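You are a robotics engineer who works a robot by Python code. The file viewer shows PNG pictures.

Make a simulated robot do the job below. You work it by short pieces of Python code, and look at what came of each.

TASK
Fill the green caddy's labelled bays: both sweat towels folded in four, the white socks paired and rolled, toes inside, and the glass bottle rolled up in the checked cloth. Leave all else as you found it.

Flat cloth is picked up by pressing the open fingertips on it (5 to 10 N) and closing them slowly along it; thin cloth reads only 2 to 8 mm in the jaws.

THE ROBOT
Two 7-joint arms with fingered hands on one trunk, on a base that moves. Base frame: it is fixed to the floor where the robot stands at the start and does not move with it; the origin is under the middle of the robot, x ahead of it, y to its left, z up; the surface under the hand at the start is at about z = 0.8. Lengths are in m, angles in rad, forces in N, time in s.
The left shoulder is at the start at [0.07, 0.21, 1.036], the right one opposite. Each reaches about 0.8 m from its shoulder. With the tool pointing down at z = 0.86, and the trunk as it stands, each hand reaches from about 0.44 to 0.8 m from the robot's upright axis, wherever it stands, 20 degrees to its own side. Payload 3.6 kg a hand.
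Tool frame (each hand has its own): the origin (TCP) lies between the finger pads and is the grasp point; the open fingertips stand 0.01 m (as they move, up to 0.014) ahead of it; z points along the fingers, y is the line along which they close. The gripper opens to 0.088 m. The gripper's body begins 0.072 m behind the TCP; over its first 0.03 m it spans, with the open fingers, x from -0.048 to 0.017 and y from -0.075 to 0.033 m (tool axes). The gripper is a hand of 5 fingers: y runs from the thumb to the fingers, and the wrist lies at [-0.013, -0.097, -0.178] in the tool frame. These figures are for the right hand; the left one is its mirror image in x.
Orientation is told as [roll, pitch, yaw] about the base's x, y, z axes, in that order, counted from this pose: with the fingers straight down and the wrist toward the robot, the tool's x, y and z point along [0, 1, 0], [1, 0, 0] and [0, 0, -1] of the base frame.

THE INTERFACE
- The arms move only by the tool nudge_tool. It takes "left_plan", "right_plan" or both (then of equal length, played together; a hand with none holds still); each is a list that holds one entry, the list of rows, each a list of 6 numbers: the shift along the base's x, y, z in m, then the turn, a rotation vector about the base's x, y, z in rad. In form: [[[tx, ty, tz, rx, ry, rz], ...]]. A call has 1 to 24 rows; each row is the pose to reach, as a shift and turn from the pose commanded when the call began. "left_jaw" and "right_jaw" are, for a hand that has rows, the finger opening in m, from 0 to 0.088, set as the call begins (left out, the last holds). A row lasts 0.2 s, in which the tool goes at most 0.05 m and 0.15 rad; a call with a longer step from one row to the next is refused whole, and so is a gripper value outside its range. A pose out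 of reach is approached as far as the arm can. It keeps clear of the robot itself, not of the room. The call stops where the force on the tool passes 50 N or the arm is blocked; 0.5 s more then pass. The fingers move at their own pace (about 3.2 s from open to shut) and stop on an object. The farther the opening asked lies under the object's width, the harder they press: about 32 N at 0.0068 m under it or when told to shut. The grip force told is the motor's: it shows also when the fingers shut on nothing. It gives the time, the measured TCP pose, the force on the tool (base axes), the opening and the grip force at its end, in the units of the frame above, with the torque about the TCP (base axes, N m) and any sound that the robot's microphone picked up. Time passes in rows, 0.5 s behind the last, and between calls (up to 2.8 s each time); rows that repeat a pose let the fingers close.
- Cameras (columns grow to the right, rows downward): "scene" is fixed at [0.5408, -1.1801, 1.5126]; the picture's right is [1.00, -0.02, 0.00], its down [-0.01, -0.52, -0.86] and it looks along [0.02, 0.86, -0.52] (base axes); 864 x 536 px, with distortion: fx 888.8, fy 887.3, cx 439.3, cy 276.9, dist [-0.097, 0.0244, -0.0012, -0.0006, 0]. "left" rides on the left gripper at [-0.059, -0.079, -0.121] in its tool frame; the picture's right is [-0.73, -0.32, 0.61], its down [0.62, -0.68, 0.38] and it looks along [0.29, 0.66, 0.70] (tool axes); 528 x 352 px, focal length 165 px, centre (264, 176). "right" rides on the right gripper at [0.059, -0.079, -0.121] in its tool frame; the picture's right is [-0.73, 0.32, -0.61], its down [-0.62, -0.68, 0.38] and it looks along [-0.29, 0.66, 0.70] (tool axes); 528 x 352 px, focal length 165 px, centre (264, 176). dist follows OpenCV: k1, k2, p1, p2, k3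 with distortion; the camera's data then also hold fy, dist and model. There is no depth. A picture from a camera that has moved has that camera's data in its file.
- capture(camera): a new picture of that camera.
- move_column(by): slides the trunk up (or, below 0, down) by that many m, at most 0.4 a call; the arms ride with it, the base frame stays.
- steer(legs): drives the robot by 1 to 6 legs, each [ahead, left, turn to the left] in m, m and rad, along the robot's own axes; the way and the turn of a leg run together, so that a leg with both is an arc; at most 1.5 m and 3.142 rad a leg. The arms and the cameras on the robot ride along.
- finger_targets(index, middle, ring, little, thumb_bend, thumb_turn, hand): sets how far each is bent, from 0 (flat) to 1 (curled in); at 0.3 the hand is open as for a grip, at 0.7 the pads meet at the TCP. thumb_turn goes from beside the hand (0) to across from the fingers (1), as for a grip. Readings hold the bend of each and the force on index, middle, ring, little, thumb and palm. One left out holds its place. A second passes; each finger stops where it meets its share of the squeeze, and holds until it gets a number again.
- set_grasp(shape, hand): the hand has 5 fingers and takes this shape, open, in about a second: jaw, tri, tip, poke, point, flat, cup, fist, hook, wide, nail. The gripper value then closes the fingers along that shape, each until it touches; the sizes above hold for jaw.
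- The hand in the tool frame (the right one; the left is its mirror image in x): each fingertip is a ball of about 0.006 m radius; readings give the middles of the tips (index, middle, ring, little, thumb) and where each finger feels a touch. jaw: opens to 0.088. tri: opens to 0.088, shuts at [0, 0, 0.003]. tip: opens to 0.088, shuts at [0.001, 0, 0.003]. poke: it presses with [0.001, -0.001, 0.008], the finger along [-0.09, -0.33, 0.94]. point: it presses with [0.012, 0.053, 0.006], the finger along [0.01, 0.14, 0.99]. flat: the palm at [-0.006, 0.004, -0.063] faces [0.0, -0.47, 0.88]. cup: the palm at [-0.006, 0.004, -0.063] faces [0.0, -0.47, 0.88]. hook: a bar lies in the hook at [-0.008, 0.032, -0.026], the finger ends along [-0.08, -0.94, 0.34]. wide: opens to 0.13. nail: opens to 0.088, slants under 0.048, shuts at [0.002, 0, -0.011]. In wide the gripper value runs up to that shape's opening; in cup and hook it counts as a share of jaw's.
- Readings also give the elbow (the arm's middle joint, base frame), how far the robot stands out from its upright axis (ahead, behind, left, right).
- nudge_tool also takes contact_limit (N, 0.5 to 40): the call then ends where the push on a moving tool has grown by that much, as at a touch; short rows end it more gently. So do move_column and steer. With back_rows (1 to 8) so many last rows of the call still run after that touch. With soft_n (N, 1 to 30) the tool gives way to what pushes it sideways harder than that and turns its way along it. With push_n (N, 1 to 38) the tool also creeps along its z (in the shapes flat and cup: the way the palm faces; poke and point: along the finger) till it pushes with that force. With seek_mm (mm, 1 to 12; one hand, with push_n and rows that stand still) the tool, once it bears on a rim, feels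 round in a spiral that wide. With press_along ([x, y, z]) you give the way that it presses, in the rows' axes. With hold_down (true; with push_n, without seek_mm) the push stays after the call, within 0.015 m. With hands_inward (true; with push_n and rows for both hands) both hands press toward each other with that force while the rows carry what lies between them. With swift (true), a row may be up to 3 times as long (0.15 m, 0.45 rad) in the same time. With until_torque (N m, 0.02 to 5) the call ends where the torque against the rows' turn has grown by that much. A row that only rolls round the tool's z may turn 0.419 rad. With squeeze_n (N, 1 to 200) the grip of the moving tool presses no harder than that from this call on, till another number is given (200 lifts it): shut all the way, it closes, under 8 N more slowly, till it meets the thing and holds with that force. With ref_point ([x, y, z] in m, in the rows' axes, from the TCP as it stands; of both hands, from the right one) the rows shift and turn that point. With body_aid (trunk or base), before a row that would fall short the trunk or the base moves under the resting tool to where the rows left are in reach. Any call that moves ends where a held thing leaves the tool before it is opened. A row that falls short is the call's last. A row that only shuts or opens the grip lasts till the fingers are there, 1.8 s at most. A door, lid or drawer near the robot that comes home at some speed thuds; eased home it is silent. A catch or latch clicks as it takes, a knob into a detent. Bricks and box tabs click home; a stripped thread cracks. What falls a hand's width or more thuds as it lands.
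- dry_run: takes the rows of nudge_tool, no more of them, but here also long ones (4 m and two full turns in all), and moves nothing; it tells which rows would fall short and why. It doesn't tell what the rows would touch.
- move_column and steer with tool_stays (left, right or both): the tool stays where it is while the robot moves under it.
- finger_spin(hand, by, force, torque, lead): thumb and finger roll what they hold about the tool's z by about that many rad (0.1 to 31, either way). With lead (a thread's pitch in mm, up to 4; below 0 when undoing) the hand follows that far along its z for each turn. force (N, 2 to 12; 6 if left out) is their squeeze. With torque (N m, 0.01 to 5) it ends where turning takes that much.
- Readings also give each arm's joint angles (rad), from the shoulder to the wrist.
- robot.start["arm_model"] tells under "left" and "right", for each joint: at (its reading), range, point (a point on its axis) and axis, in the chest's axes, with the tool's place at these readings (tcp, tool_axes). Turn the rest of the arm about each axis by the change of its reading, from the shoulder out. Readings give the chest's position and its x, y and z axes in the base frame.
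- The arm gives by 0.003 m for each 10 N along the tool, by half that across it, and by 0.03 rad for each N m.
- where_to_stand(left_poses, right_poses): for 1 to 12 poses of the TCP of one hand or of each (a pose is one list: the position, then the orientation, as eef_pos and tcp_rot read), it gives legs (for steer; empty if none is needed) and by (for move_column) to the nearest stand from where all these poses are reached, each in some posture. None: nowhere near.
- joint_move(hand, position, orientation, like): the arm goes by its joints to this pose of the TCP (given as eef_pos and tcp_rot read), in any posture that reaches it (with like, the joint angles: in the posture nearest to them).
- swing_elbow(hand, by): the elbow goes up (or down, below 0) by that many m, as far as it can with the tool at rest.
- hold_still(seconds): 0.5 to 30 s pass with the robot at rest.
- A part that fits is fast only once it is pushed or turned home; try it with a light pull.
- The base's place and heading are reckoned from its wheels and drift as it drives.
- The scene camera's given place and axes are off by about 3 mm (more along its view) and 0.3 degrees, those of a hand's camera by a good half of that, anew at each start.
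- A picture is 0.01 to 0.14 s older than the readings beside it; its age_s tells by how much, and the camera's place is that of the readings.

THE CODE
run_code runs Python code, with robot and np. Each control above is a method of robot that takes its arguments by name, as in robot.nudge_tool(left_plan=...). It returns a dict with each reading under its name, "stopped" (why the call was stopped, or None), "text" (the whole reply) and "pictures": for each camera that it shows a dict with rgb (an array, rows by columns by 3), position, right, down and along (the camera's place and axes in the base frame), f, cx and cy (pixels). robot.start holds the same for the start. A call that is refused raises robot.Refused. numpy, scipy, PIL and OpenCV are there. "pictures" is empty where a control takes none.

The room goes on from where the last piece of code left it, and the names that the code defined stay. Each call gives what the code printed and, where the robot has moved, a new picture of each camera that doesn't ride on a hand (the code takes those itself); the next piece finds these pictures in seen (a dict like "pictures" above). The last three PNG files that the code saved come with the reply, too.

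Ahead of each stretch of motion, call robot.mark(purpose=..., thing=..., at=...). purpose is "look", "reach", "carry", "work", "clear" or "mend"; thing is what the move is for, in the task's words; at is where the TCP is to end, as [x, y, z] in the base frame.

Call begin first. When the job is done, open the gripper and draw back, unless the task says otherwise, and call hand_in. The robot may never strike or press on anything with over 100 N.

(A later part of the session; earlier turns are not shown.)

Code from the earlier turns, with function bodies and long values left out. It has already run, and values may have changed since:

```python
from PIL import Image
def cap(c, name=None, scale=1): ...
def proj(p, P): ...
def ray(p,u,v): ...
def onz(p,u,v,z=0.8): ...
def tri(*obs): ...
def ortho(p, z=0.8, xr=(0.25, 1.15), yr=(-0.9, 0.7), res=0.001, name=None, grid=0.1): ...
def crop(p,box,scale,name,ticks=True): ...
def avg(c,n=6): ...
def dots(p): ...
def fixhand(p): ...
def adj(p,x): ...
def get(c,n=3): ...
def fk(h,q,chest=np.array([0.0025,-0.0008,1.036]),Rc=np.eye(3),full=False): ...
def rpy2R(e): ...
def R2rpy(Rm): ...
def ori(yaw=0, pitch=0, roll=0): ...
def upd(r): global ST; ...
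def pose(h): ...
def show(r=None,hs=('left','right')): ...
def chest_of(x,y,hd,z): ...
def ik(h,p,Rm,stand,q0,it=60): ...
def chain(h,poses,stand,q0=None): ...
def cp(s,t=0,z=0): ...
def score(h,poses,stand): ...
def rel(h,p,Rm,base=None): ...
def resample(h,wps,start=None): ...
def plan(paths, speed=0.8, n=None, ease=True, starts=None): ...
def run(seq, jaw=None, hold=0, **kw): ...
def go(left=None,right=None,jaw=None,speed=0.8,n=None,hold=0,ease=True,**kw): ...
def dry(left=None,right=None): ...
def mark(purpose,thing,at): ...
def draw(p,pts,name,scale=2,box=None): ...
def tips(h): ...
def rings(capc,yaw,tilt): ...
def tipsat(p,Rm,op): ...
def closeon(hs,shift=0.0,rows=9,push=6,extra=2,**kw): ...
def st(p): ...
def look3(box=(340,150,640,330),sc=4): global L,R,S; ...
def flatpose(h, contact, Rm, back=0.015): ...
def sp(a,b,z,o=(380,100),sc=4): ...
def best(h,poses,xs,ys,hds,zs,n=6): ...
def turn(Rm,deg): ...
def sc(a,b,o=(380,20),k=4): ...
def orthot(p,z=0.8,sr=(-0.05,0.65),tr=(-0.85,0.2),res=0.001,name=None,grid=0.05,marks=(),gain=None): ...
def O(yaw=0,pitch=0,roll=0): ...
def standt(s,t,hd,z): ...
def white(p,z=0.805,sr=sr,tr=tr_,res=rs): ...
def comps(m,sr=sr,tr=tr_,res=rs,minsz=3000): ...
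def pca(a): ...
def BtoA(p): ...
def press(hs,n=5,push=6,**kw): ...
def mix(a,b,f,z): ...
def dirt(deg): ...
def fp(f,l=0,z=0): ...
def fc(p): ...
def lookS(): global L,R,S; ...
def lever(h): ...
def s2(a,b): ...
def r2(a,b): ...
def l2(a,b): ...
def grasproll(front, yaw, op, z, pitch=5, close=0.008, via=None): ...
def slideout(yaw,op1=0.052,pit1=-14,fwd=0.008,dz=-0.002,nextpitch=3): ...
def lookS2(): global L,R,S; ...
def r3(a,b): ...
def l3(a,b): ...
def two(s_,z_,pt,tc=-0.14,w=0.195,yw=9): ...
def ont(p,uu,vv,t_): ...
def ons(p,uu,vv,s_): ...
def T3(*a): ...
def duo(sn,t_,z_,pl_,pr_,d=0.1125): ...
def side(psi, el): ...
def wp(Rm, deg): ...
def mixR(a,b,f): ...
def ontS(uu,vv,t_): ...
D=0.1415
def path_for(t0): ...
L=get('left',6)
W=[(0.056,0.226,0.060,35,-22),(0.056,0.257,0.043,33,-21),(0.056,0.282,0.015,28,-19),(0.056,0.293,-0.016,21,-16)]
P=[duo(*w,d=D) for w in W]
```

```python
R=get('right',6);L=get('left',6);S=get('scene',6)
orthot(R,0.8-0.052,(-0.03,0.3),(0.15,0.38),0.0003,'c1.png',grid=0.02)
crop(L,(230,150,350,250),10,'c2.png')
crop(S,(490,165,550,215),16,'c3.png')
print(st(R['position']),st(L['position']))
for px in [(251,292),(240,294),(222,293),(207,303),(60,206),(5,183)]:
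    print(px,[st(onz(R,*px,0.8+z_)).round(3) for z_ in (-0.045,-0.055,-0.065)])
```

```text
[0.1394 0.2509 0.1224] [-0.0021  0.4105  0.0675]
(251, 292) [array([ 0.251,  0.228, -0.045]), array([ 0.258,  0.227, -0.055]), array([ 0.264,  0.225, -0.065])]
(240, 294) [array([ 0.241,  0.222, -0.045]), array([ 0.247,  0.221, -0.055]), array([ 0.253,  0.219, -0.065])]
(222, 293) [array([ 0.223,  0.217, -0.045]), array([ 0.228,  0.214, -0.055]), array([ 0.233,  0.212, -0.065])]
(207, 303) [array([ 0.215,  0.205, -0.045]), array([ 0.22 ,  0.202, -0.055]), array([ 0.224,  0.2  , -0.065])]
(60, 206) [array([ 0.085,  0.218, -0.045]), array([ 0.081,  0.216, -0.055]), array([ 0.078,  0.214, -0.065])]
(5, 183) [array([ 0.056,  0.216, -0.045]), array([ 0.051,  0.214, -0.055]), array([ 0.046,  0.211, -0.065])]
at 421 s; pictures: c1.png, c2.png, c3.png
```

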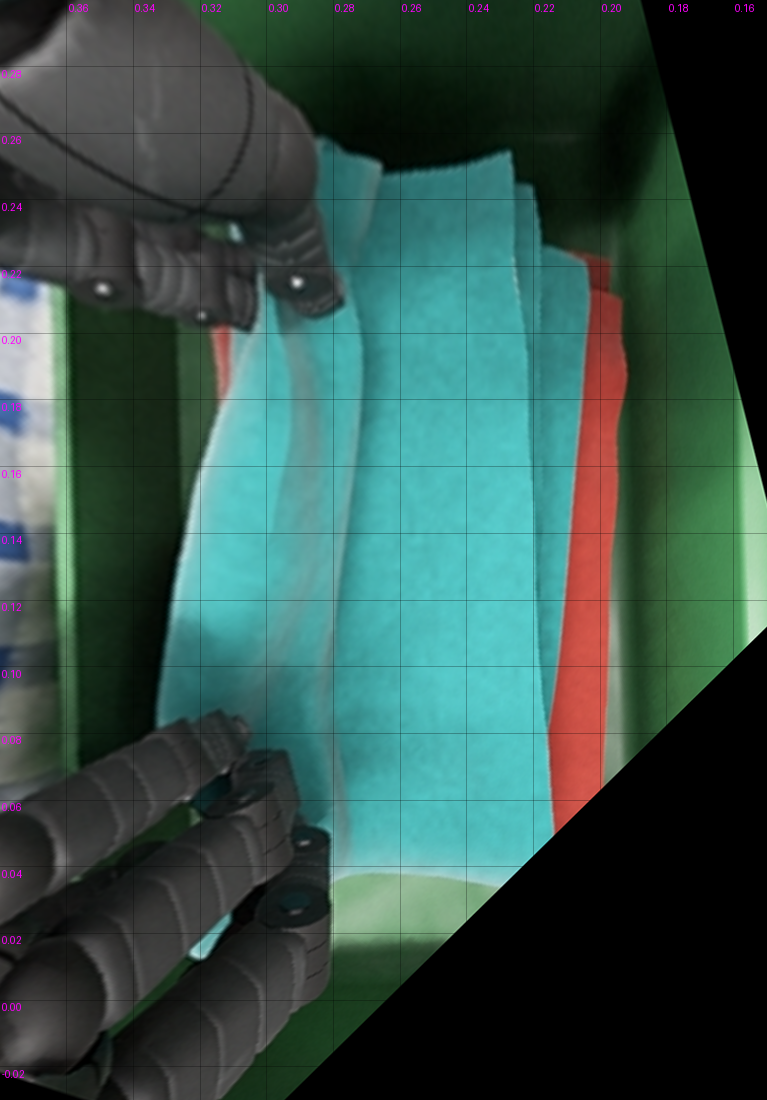

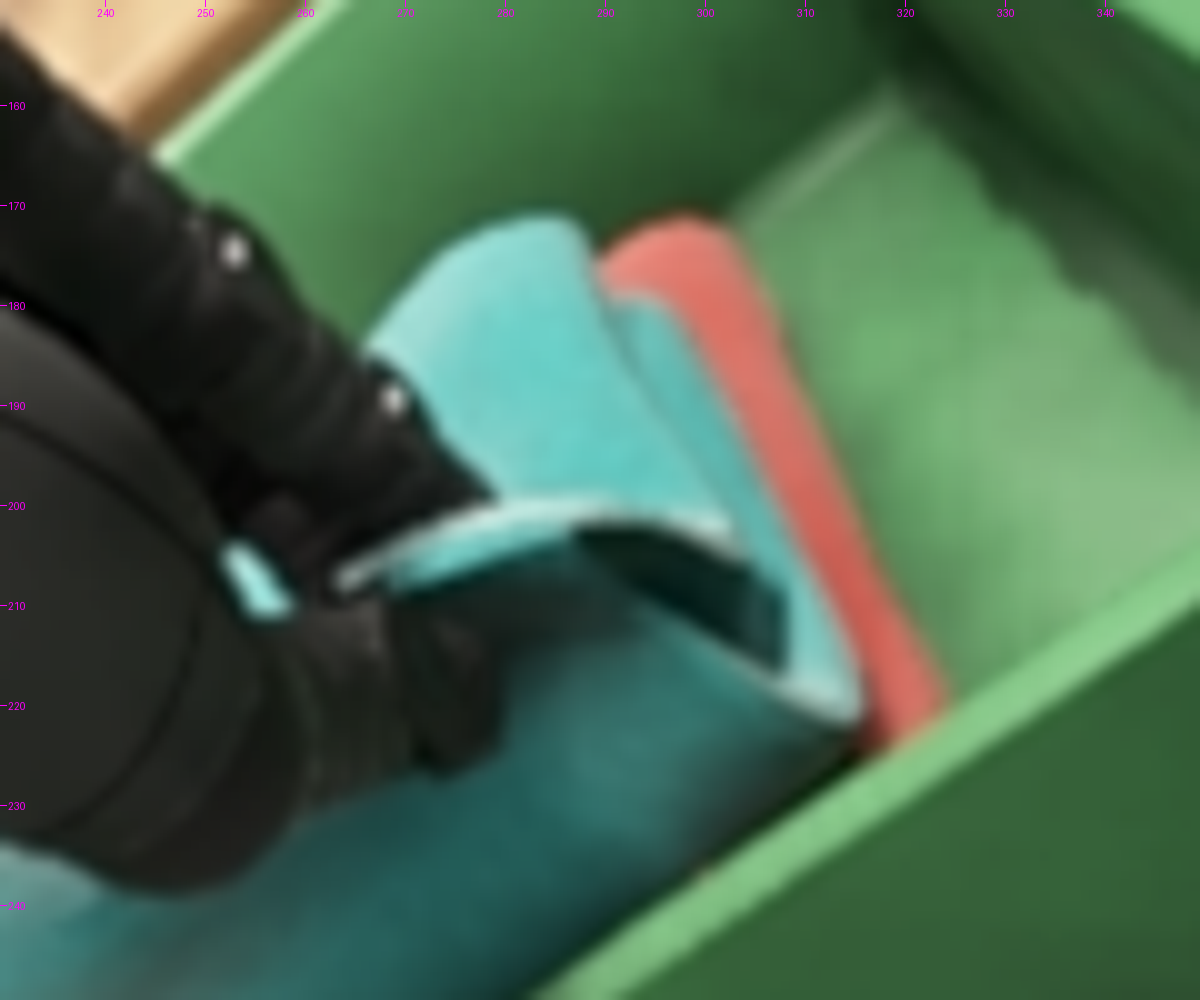

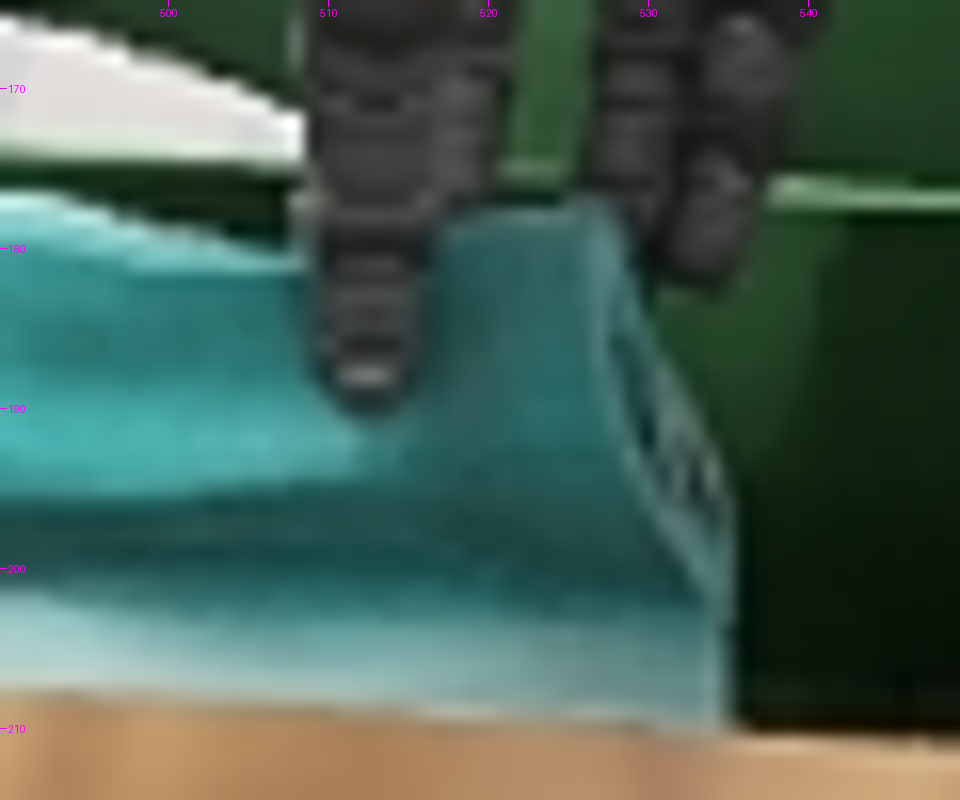

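```python
W=[(0.056,0.298,-0.015,21,-15),(0.056,0.303,-0.013,21,-14),(0.056,0.304,-0.012,20,-14),(0.056,0.304,-0.011,20,-13),(0.056,0.305,-0.008,20,-13),(0.056,0.308,0.002,19,-12),(0.056,0.311,0.018,18,-10),(0.056,0.308,0.04,16,-8),(0.056,0.298,0.066,14,-6),(0.056,0.285,0.09,12,-5),(0.056,0.275,0.107,10,-4),(0.056,0.27,0.115,10,-4)]
P=[duo(*w,d=D) for w in W]
tx=dry(left=[p[0] for p in P],right=[p[1] for p in P])
if 'every row is in reach' in tx:
    mark('clear','teal sweat towel',P[-1][0][0])
    r=run({'left':[p[0] for p in P],'right':[p[1] for p in P]},jaw={'left':0.027,'right':0.027})
    show()
    print(st(pose('left')[0]),st(pose('right')[0]))
    look3((370,100,600,260),5)
```

```text
every row is in reach
t 424.1 stopped: None base [0.1814, 0.2509, -0.173] chest z 1.0846
  left [0.5752, 0.3331, 0.9152] [  0.   -9.8 -98.9] F [-0.9, 0.1, -1.0] open 0.0291 grip 0.0 ff [0.0, 0.1, 0.0, 0.0, 0.2, 0.0] q [1.072, 1.211, -1.037, 2.201, 1.974, -1.065, -0.719] elb [0.448, 0.699, 1.035]
  right [0.7148, 0.3109, 0.9147] [ 0.   3.8 81.2] F [0.1, 0.4, 0.2] open 0.0279 grip 0.0 ff [0.0, 0.0, 0.0, 0.0, 0.0, 0.1] q [1.56, 0.009, -1.497, 1.126, 1.806, -1.117, -0.527] elb [0.517, 0.005, 1.084]
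[0.0558 0.2701 0.1152] [0.1971 0.2699 0.1147]
at 424 s; pictures: scene, c1.png, c2.png, c3.png
```

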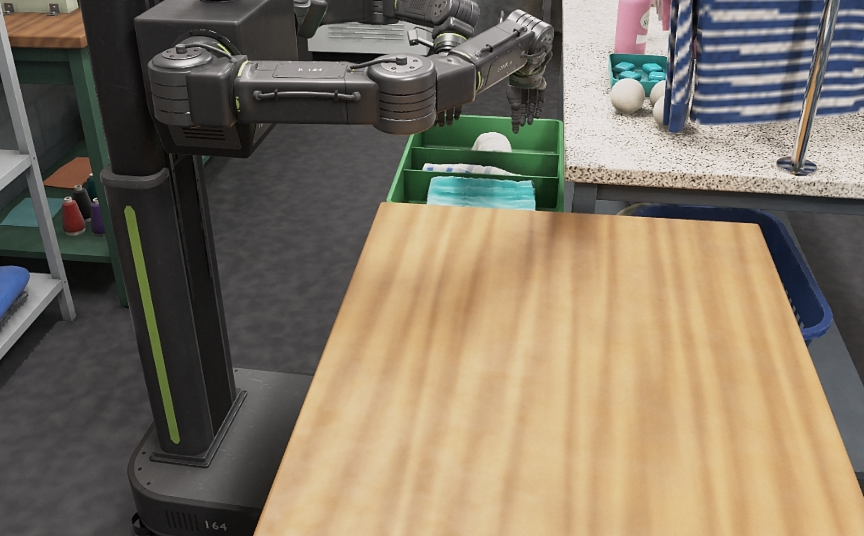

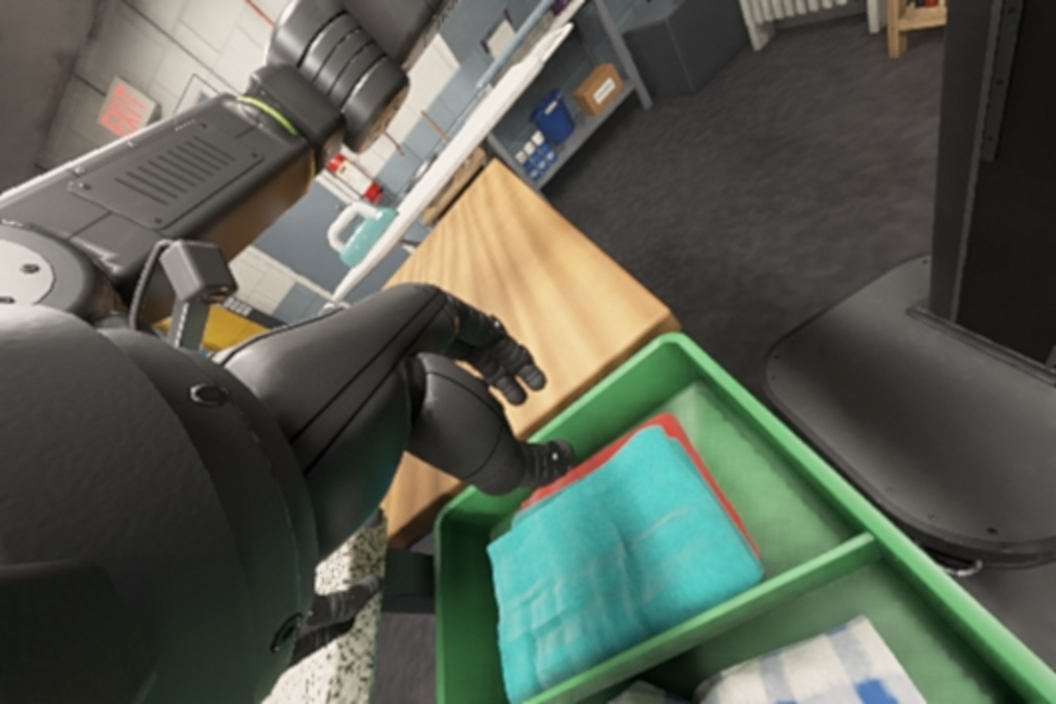

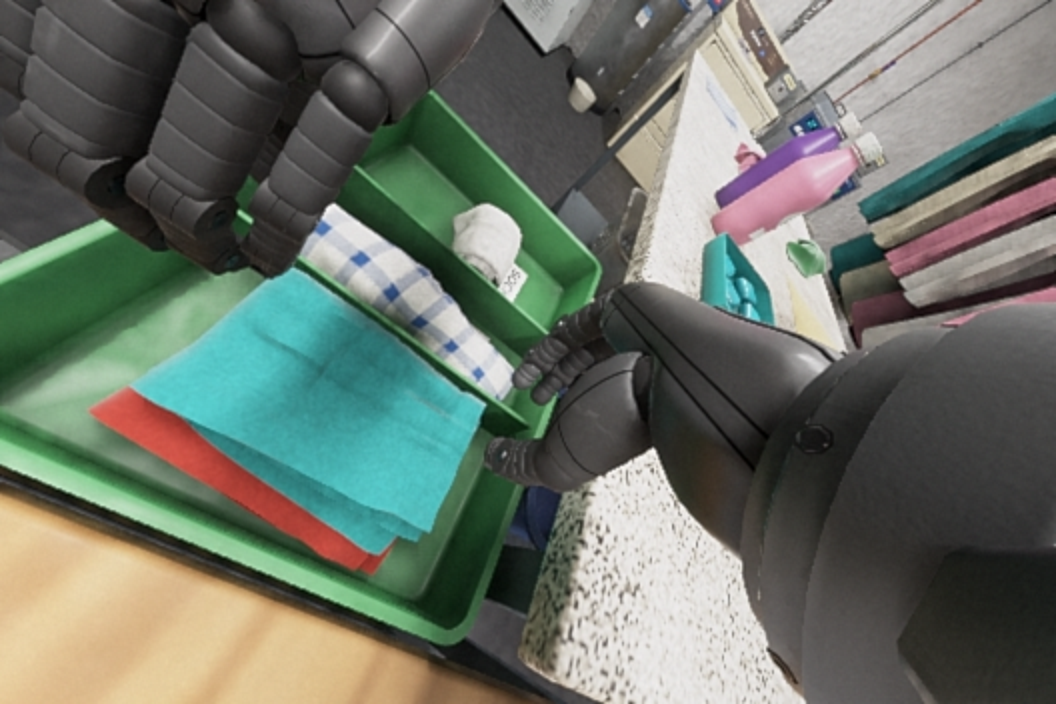

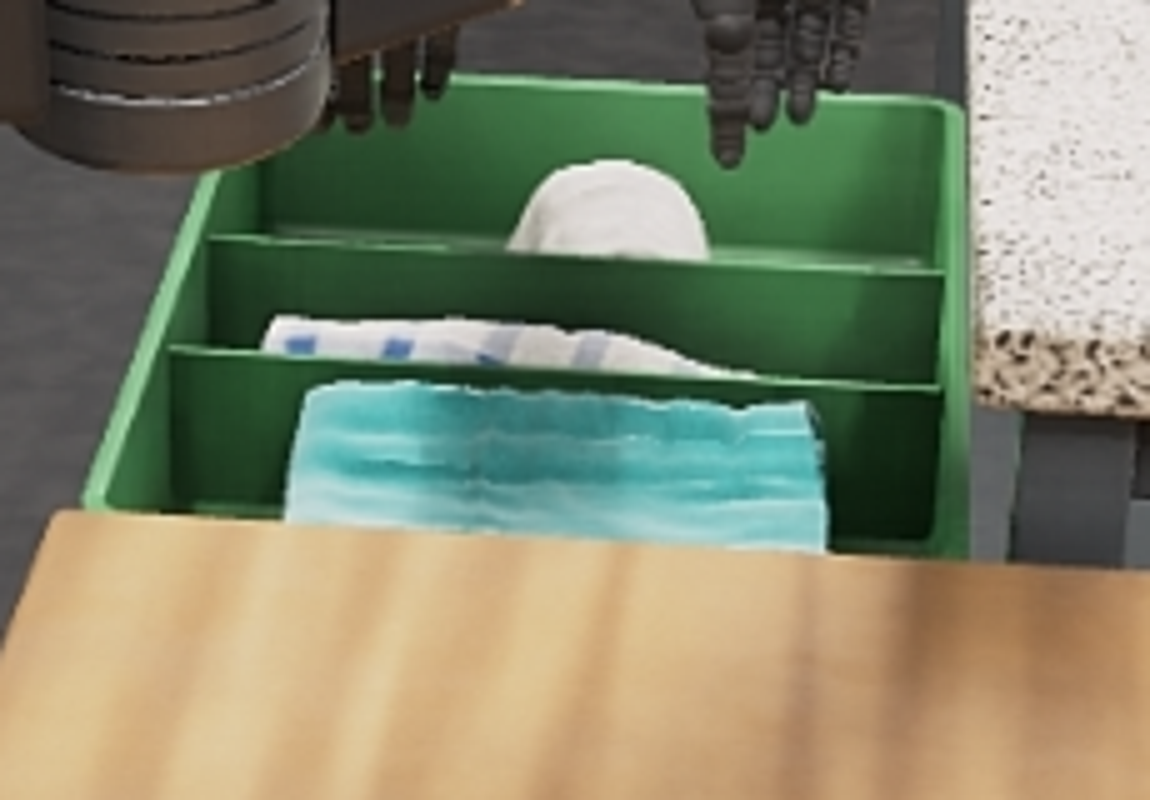

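```python
R=get('right',8);L=get('left',8);S=get('scene',8)
orthot(R,0.8-0.05,(-0.05,0.32),(0.14,0.66),0.0005,'c1.png',grid=0.05)
orthot(L,0.8-0.05,(-0.05,0.32),(0.14,0.42),0.0004,'c2.png',grid=0.05)
crop(R,(30,80,310,310),5,'c3.png')
print('fold far end',T3((R,243,202),(S,370+807/5,100+403/5)))
print('top far corner',T3((R,215,266),(L,244,273)))
print('top near corner',T3((R,66,192),(L,328,213)))
print('fold on divider',[st(ont(S,u_,v_,0.333)).round(3) for u_,v_ in [(436,176.5),(470,177.5),(520,181)]], 'divider top',[st(ont(S,u_,v_,0.333)).round(3) for u_,v_ in [(415,170),(550,177)]])
```

```text
fold far end (array([ 0.234,  0.342, -0.033]), array([0.0002, 0.0002]))
top far corner (array([ 0.244,  0.227, -0.038]), array([0.0025, 0.0025]))
top near corner (array([ 0.039,  0.218, -0.041]), array([0.0013, 0.0013]))
fold on divider [array([-0.464,  0.188, -0.832]), array([-0.398,  0.198, -0.83 ]), array([-0.302,  0.213, -0.831])] divider top [array([-0.505,  0.181, -0.821]), array([-0.246,  0.222, -0.819])]
at 424 s; pictures: c1.png, c2.png, c3.png
```

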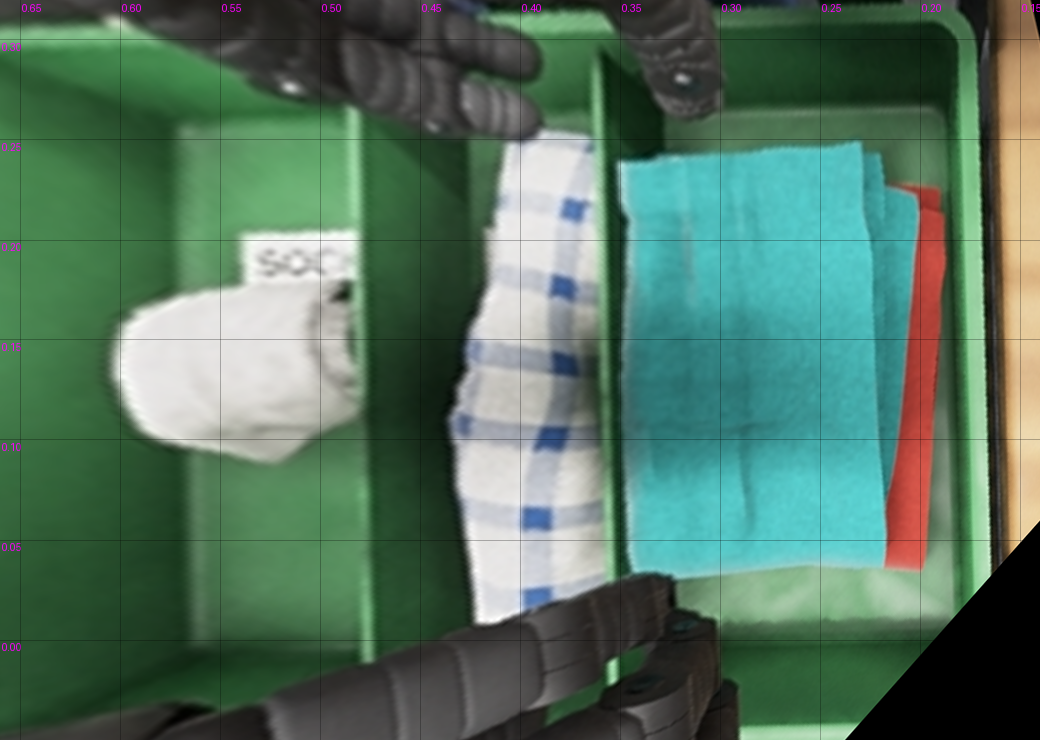

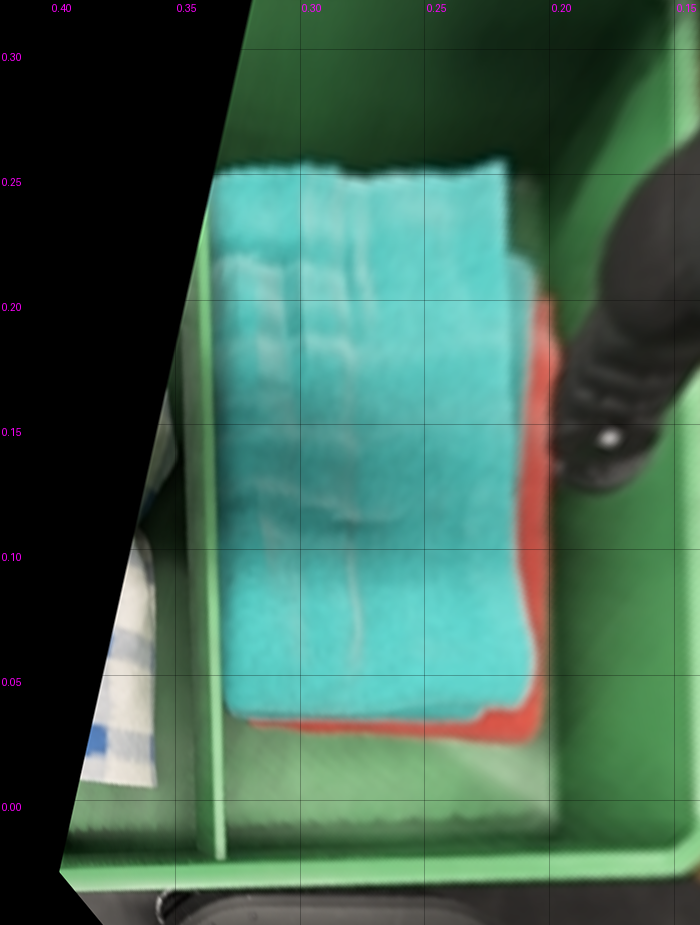

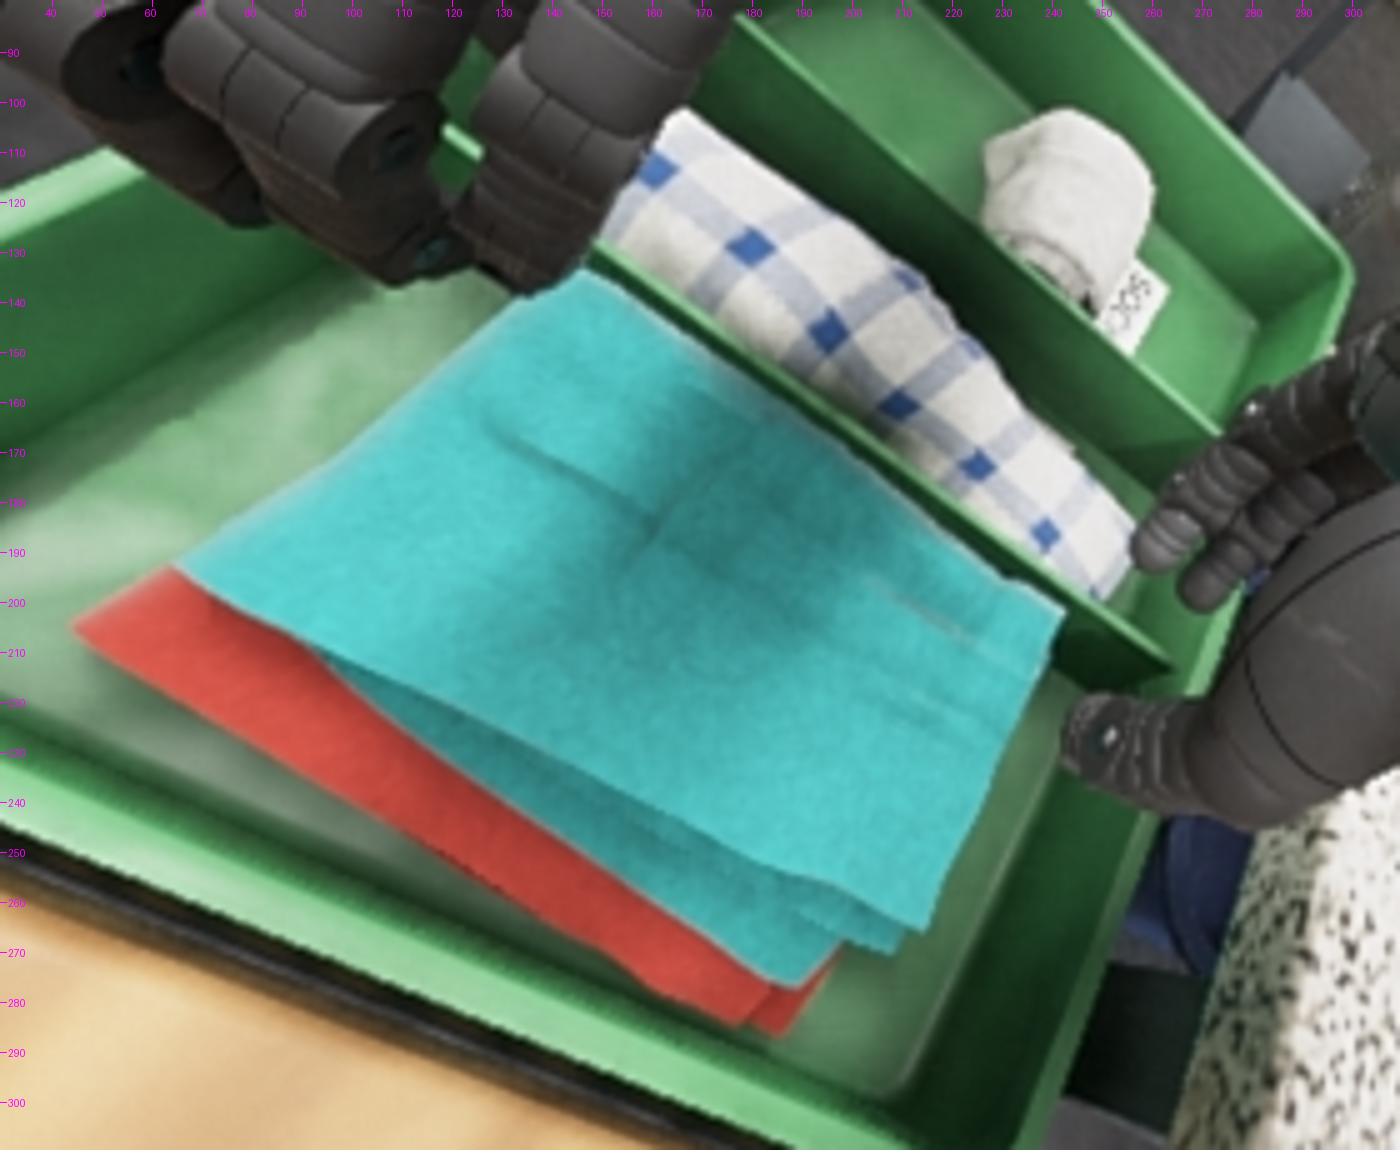

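```python
pl=(cp(0.03,0.27,0.19),O(-80,10)); pr=(cp(0.13,0.06,0.19),O(78,-4))
tx=dry(left=[pl],right=[pr])
if 'every row is in reach' in tx:
    mark('clear','green caddy',pl[0])
    r=go(left=[pl],right=[pr],jaw={'left':0.088,'right':0.088},speed=0.6)
    show()
    look3((370,100,600,260),5)
```

```text
every row is in reach
t 427.0 stopped: None base [0.1814, 0.2508, -0.173] chest z 1.0851
  left [0.55, 0.3365, 0.9895] [ -0.1 -10.1 -89.1] F [-0.1, -0.6, -0.3] open 0.0876 grip 0.0 ff [0.0, 0.0, 0.0, 0.0, 0.0, 0.0] q [1.21, 1.304, -0.923, 2.349, 2.004, -1.075, -0.384] elb [0.431, 0.714, 1.065]
  right [0.6157, 0.1133, 0.9909] [ 0.   4.  69.3] F [0.1, 0.1, 0.3] open 0.0878 grip 0.0 ff [0.0, 0.0, 0.1, 0.1, 0.1, 0.1] q [1.698, 0.75, -1.436, 1.901, 1.852, -1.183, -0.222] elb [0.416, -0.195, 1.12]
at 427 s; pictures: scene, c1.png, c2.png, c3.png
```

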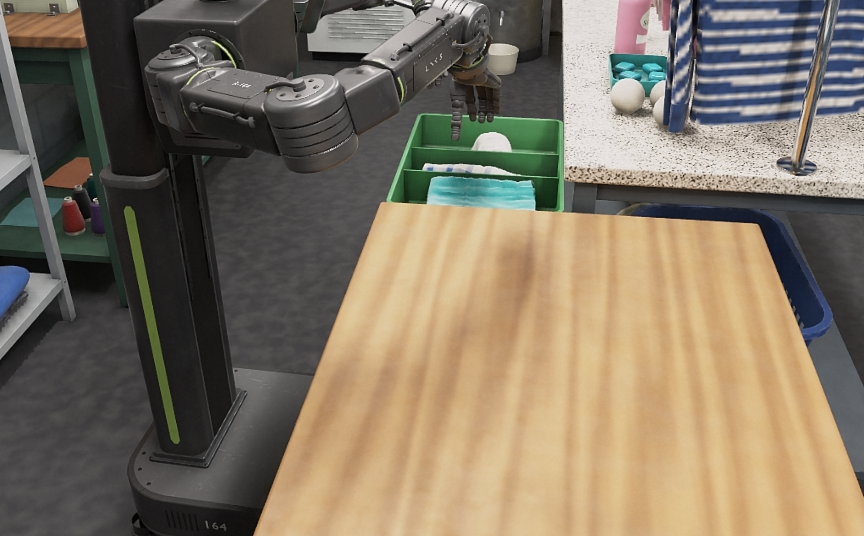

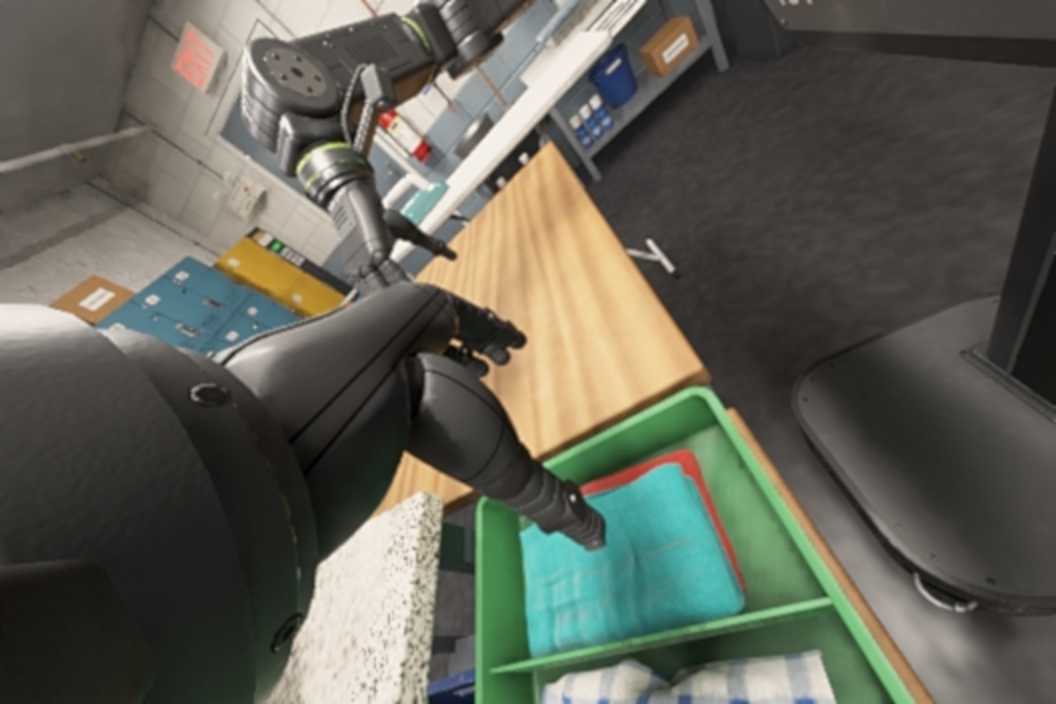

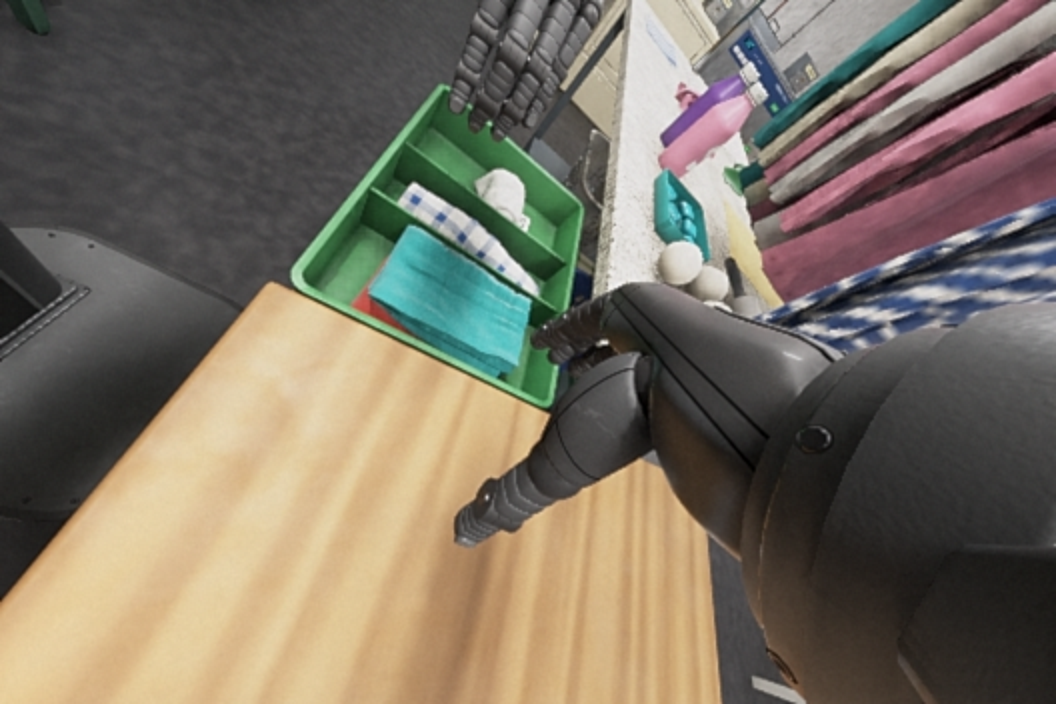

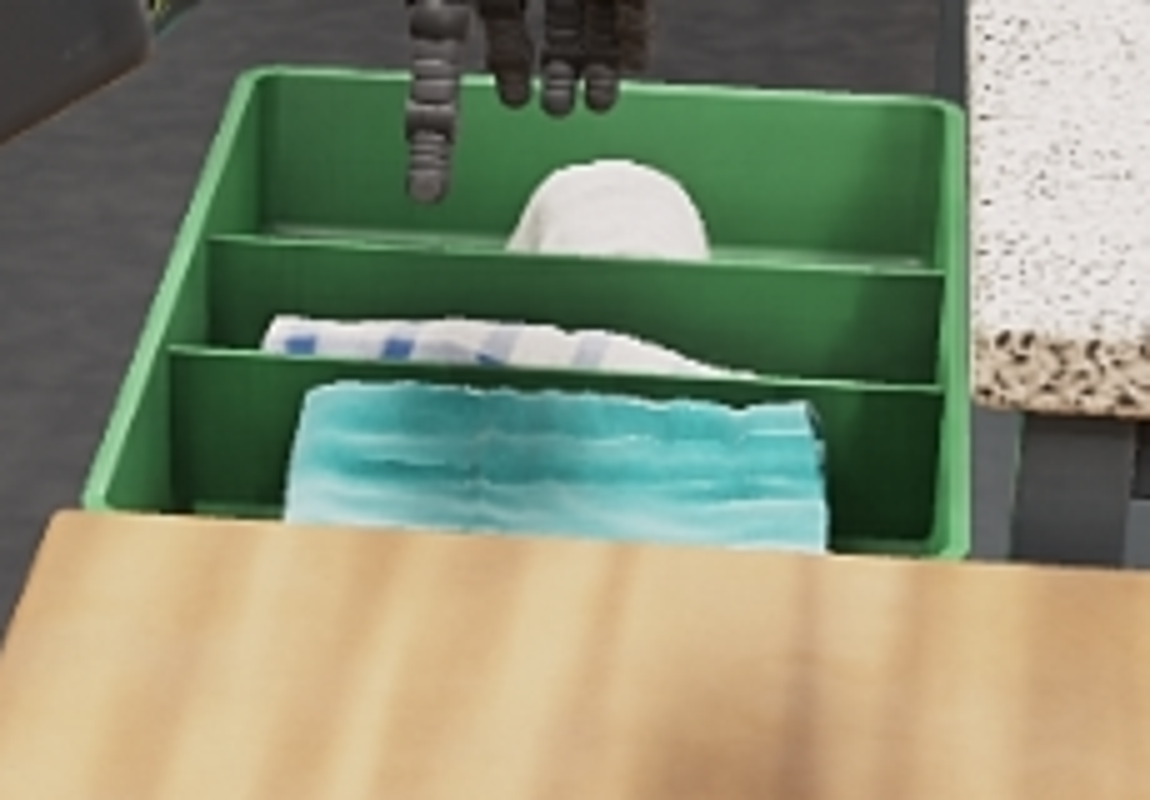

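```python
a=robot.start['pictures']['scene']['rgb']; b=get('scene',4)['rgb']
Image.fromarray(np.vstack([a,b]).astype(np.uint8)).save('c1.png')
bx=(slice(0,260),slice(370,864))
Image.fromarray(np.vstack([a[bx],b[bx]]).astype(np.uint8)).resize((494*2,520*2),Image.BICUBIC).save('c2.png')
```

```text
at 427 s; pictures: c1.png, c2.png
```

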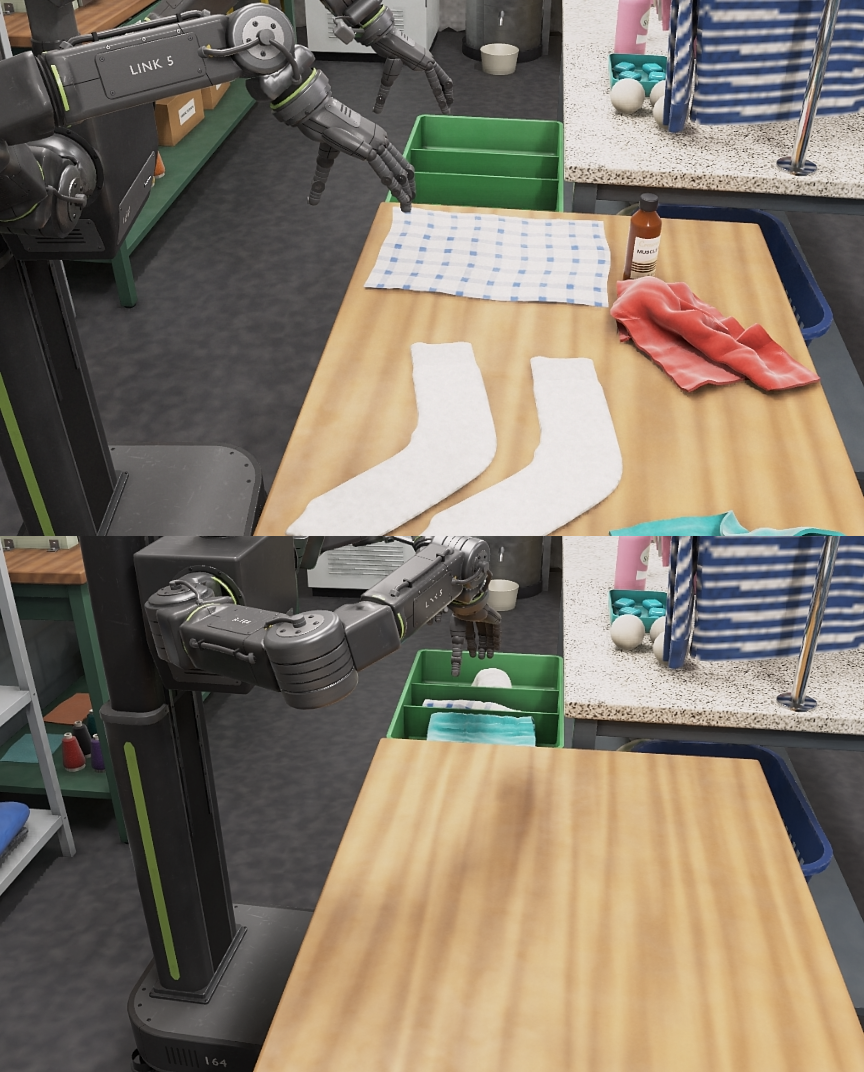

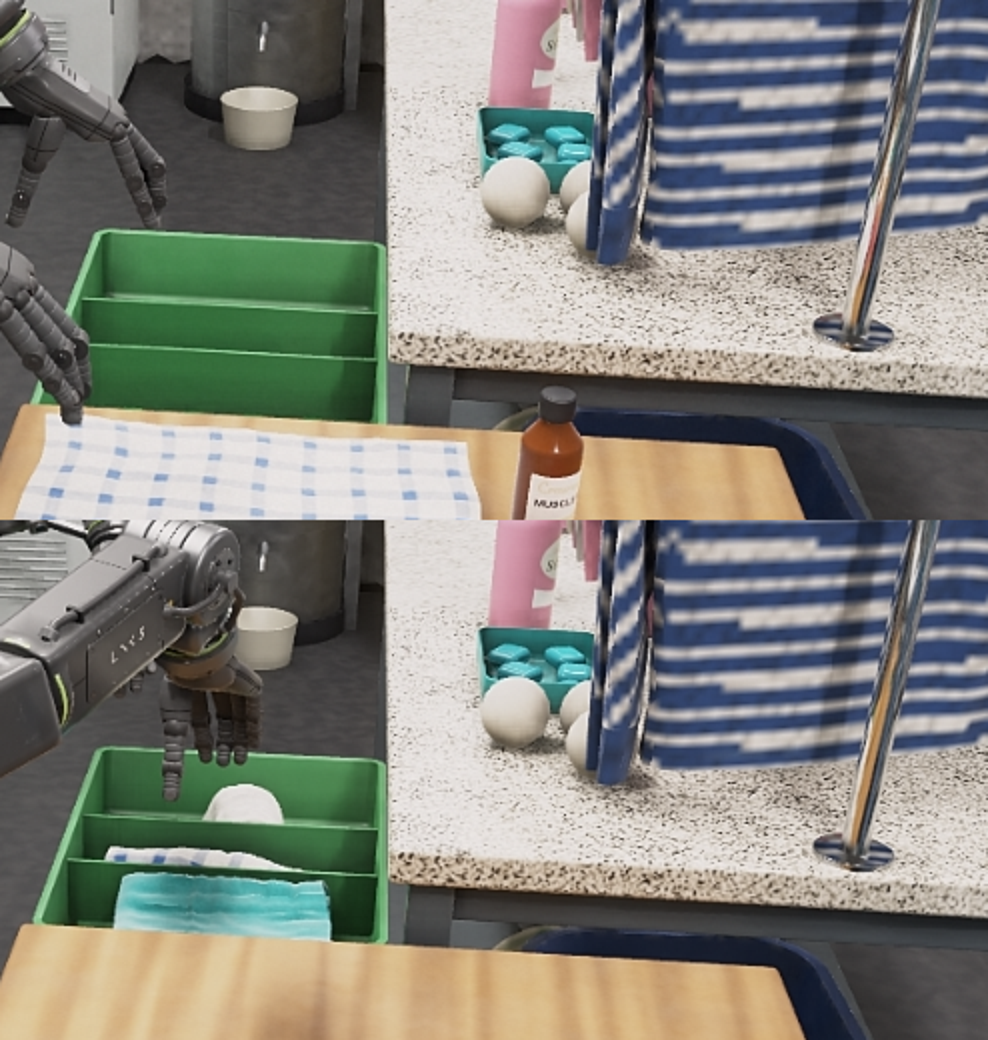

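Request:
hand_in()

```text
Handed in.
```

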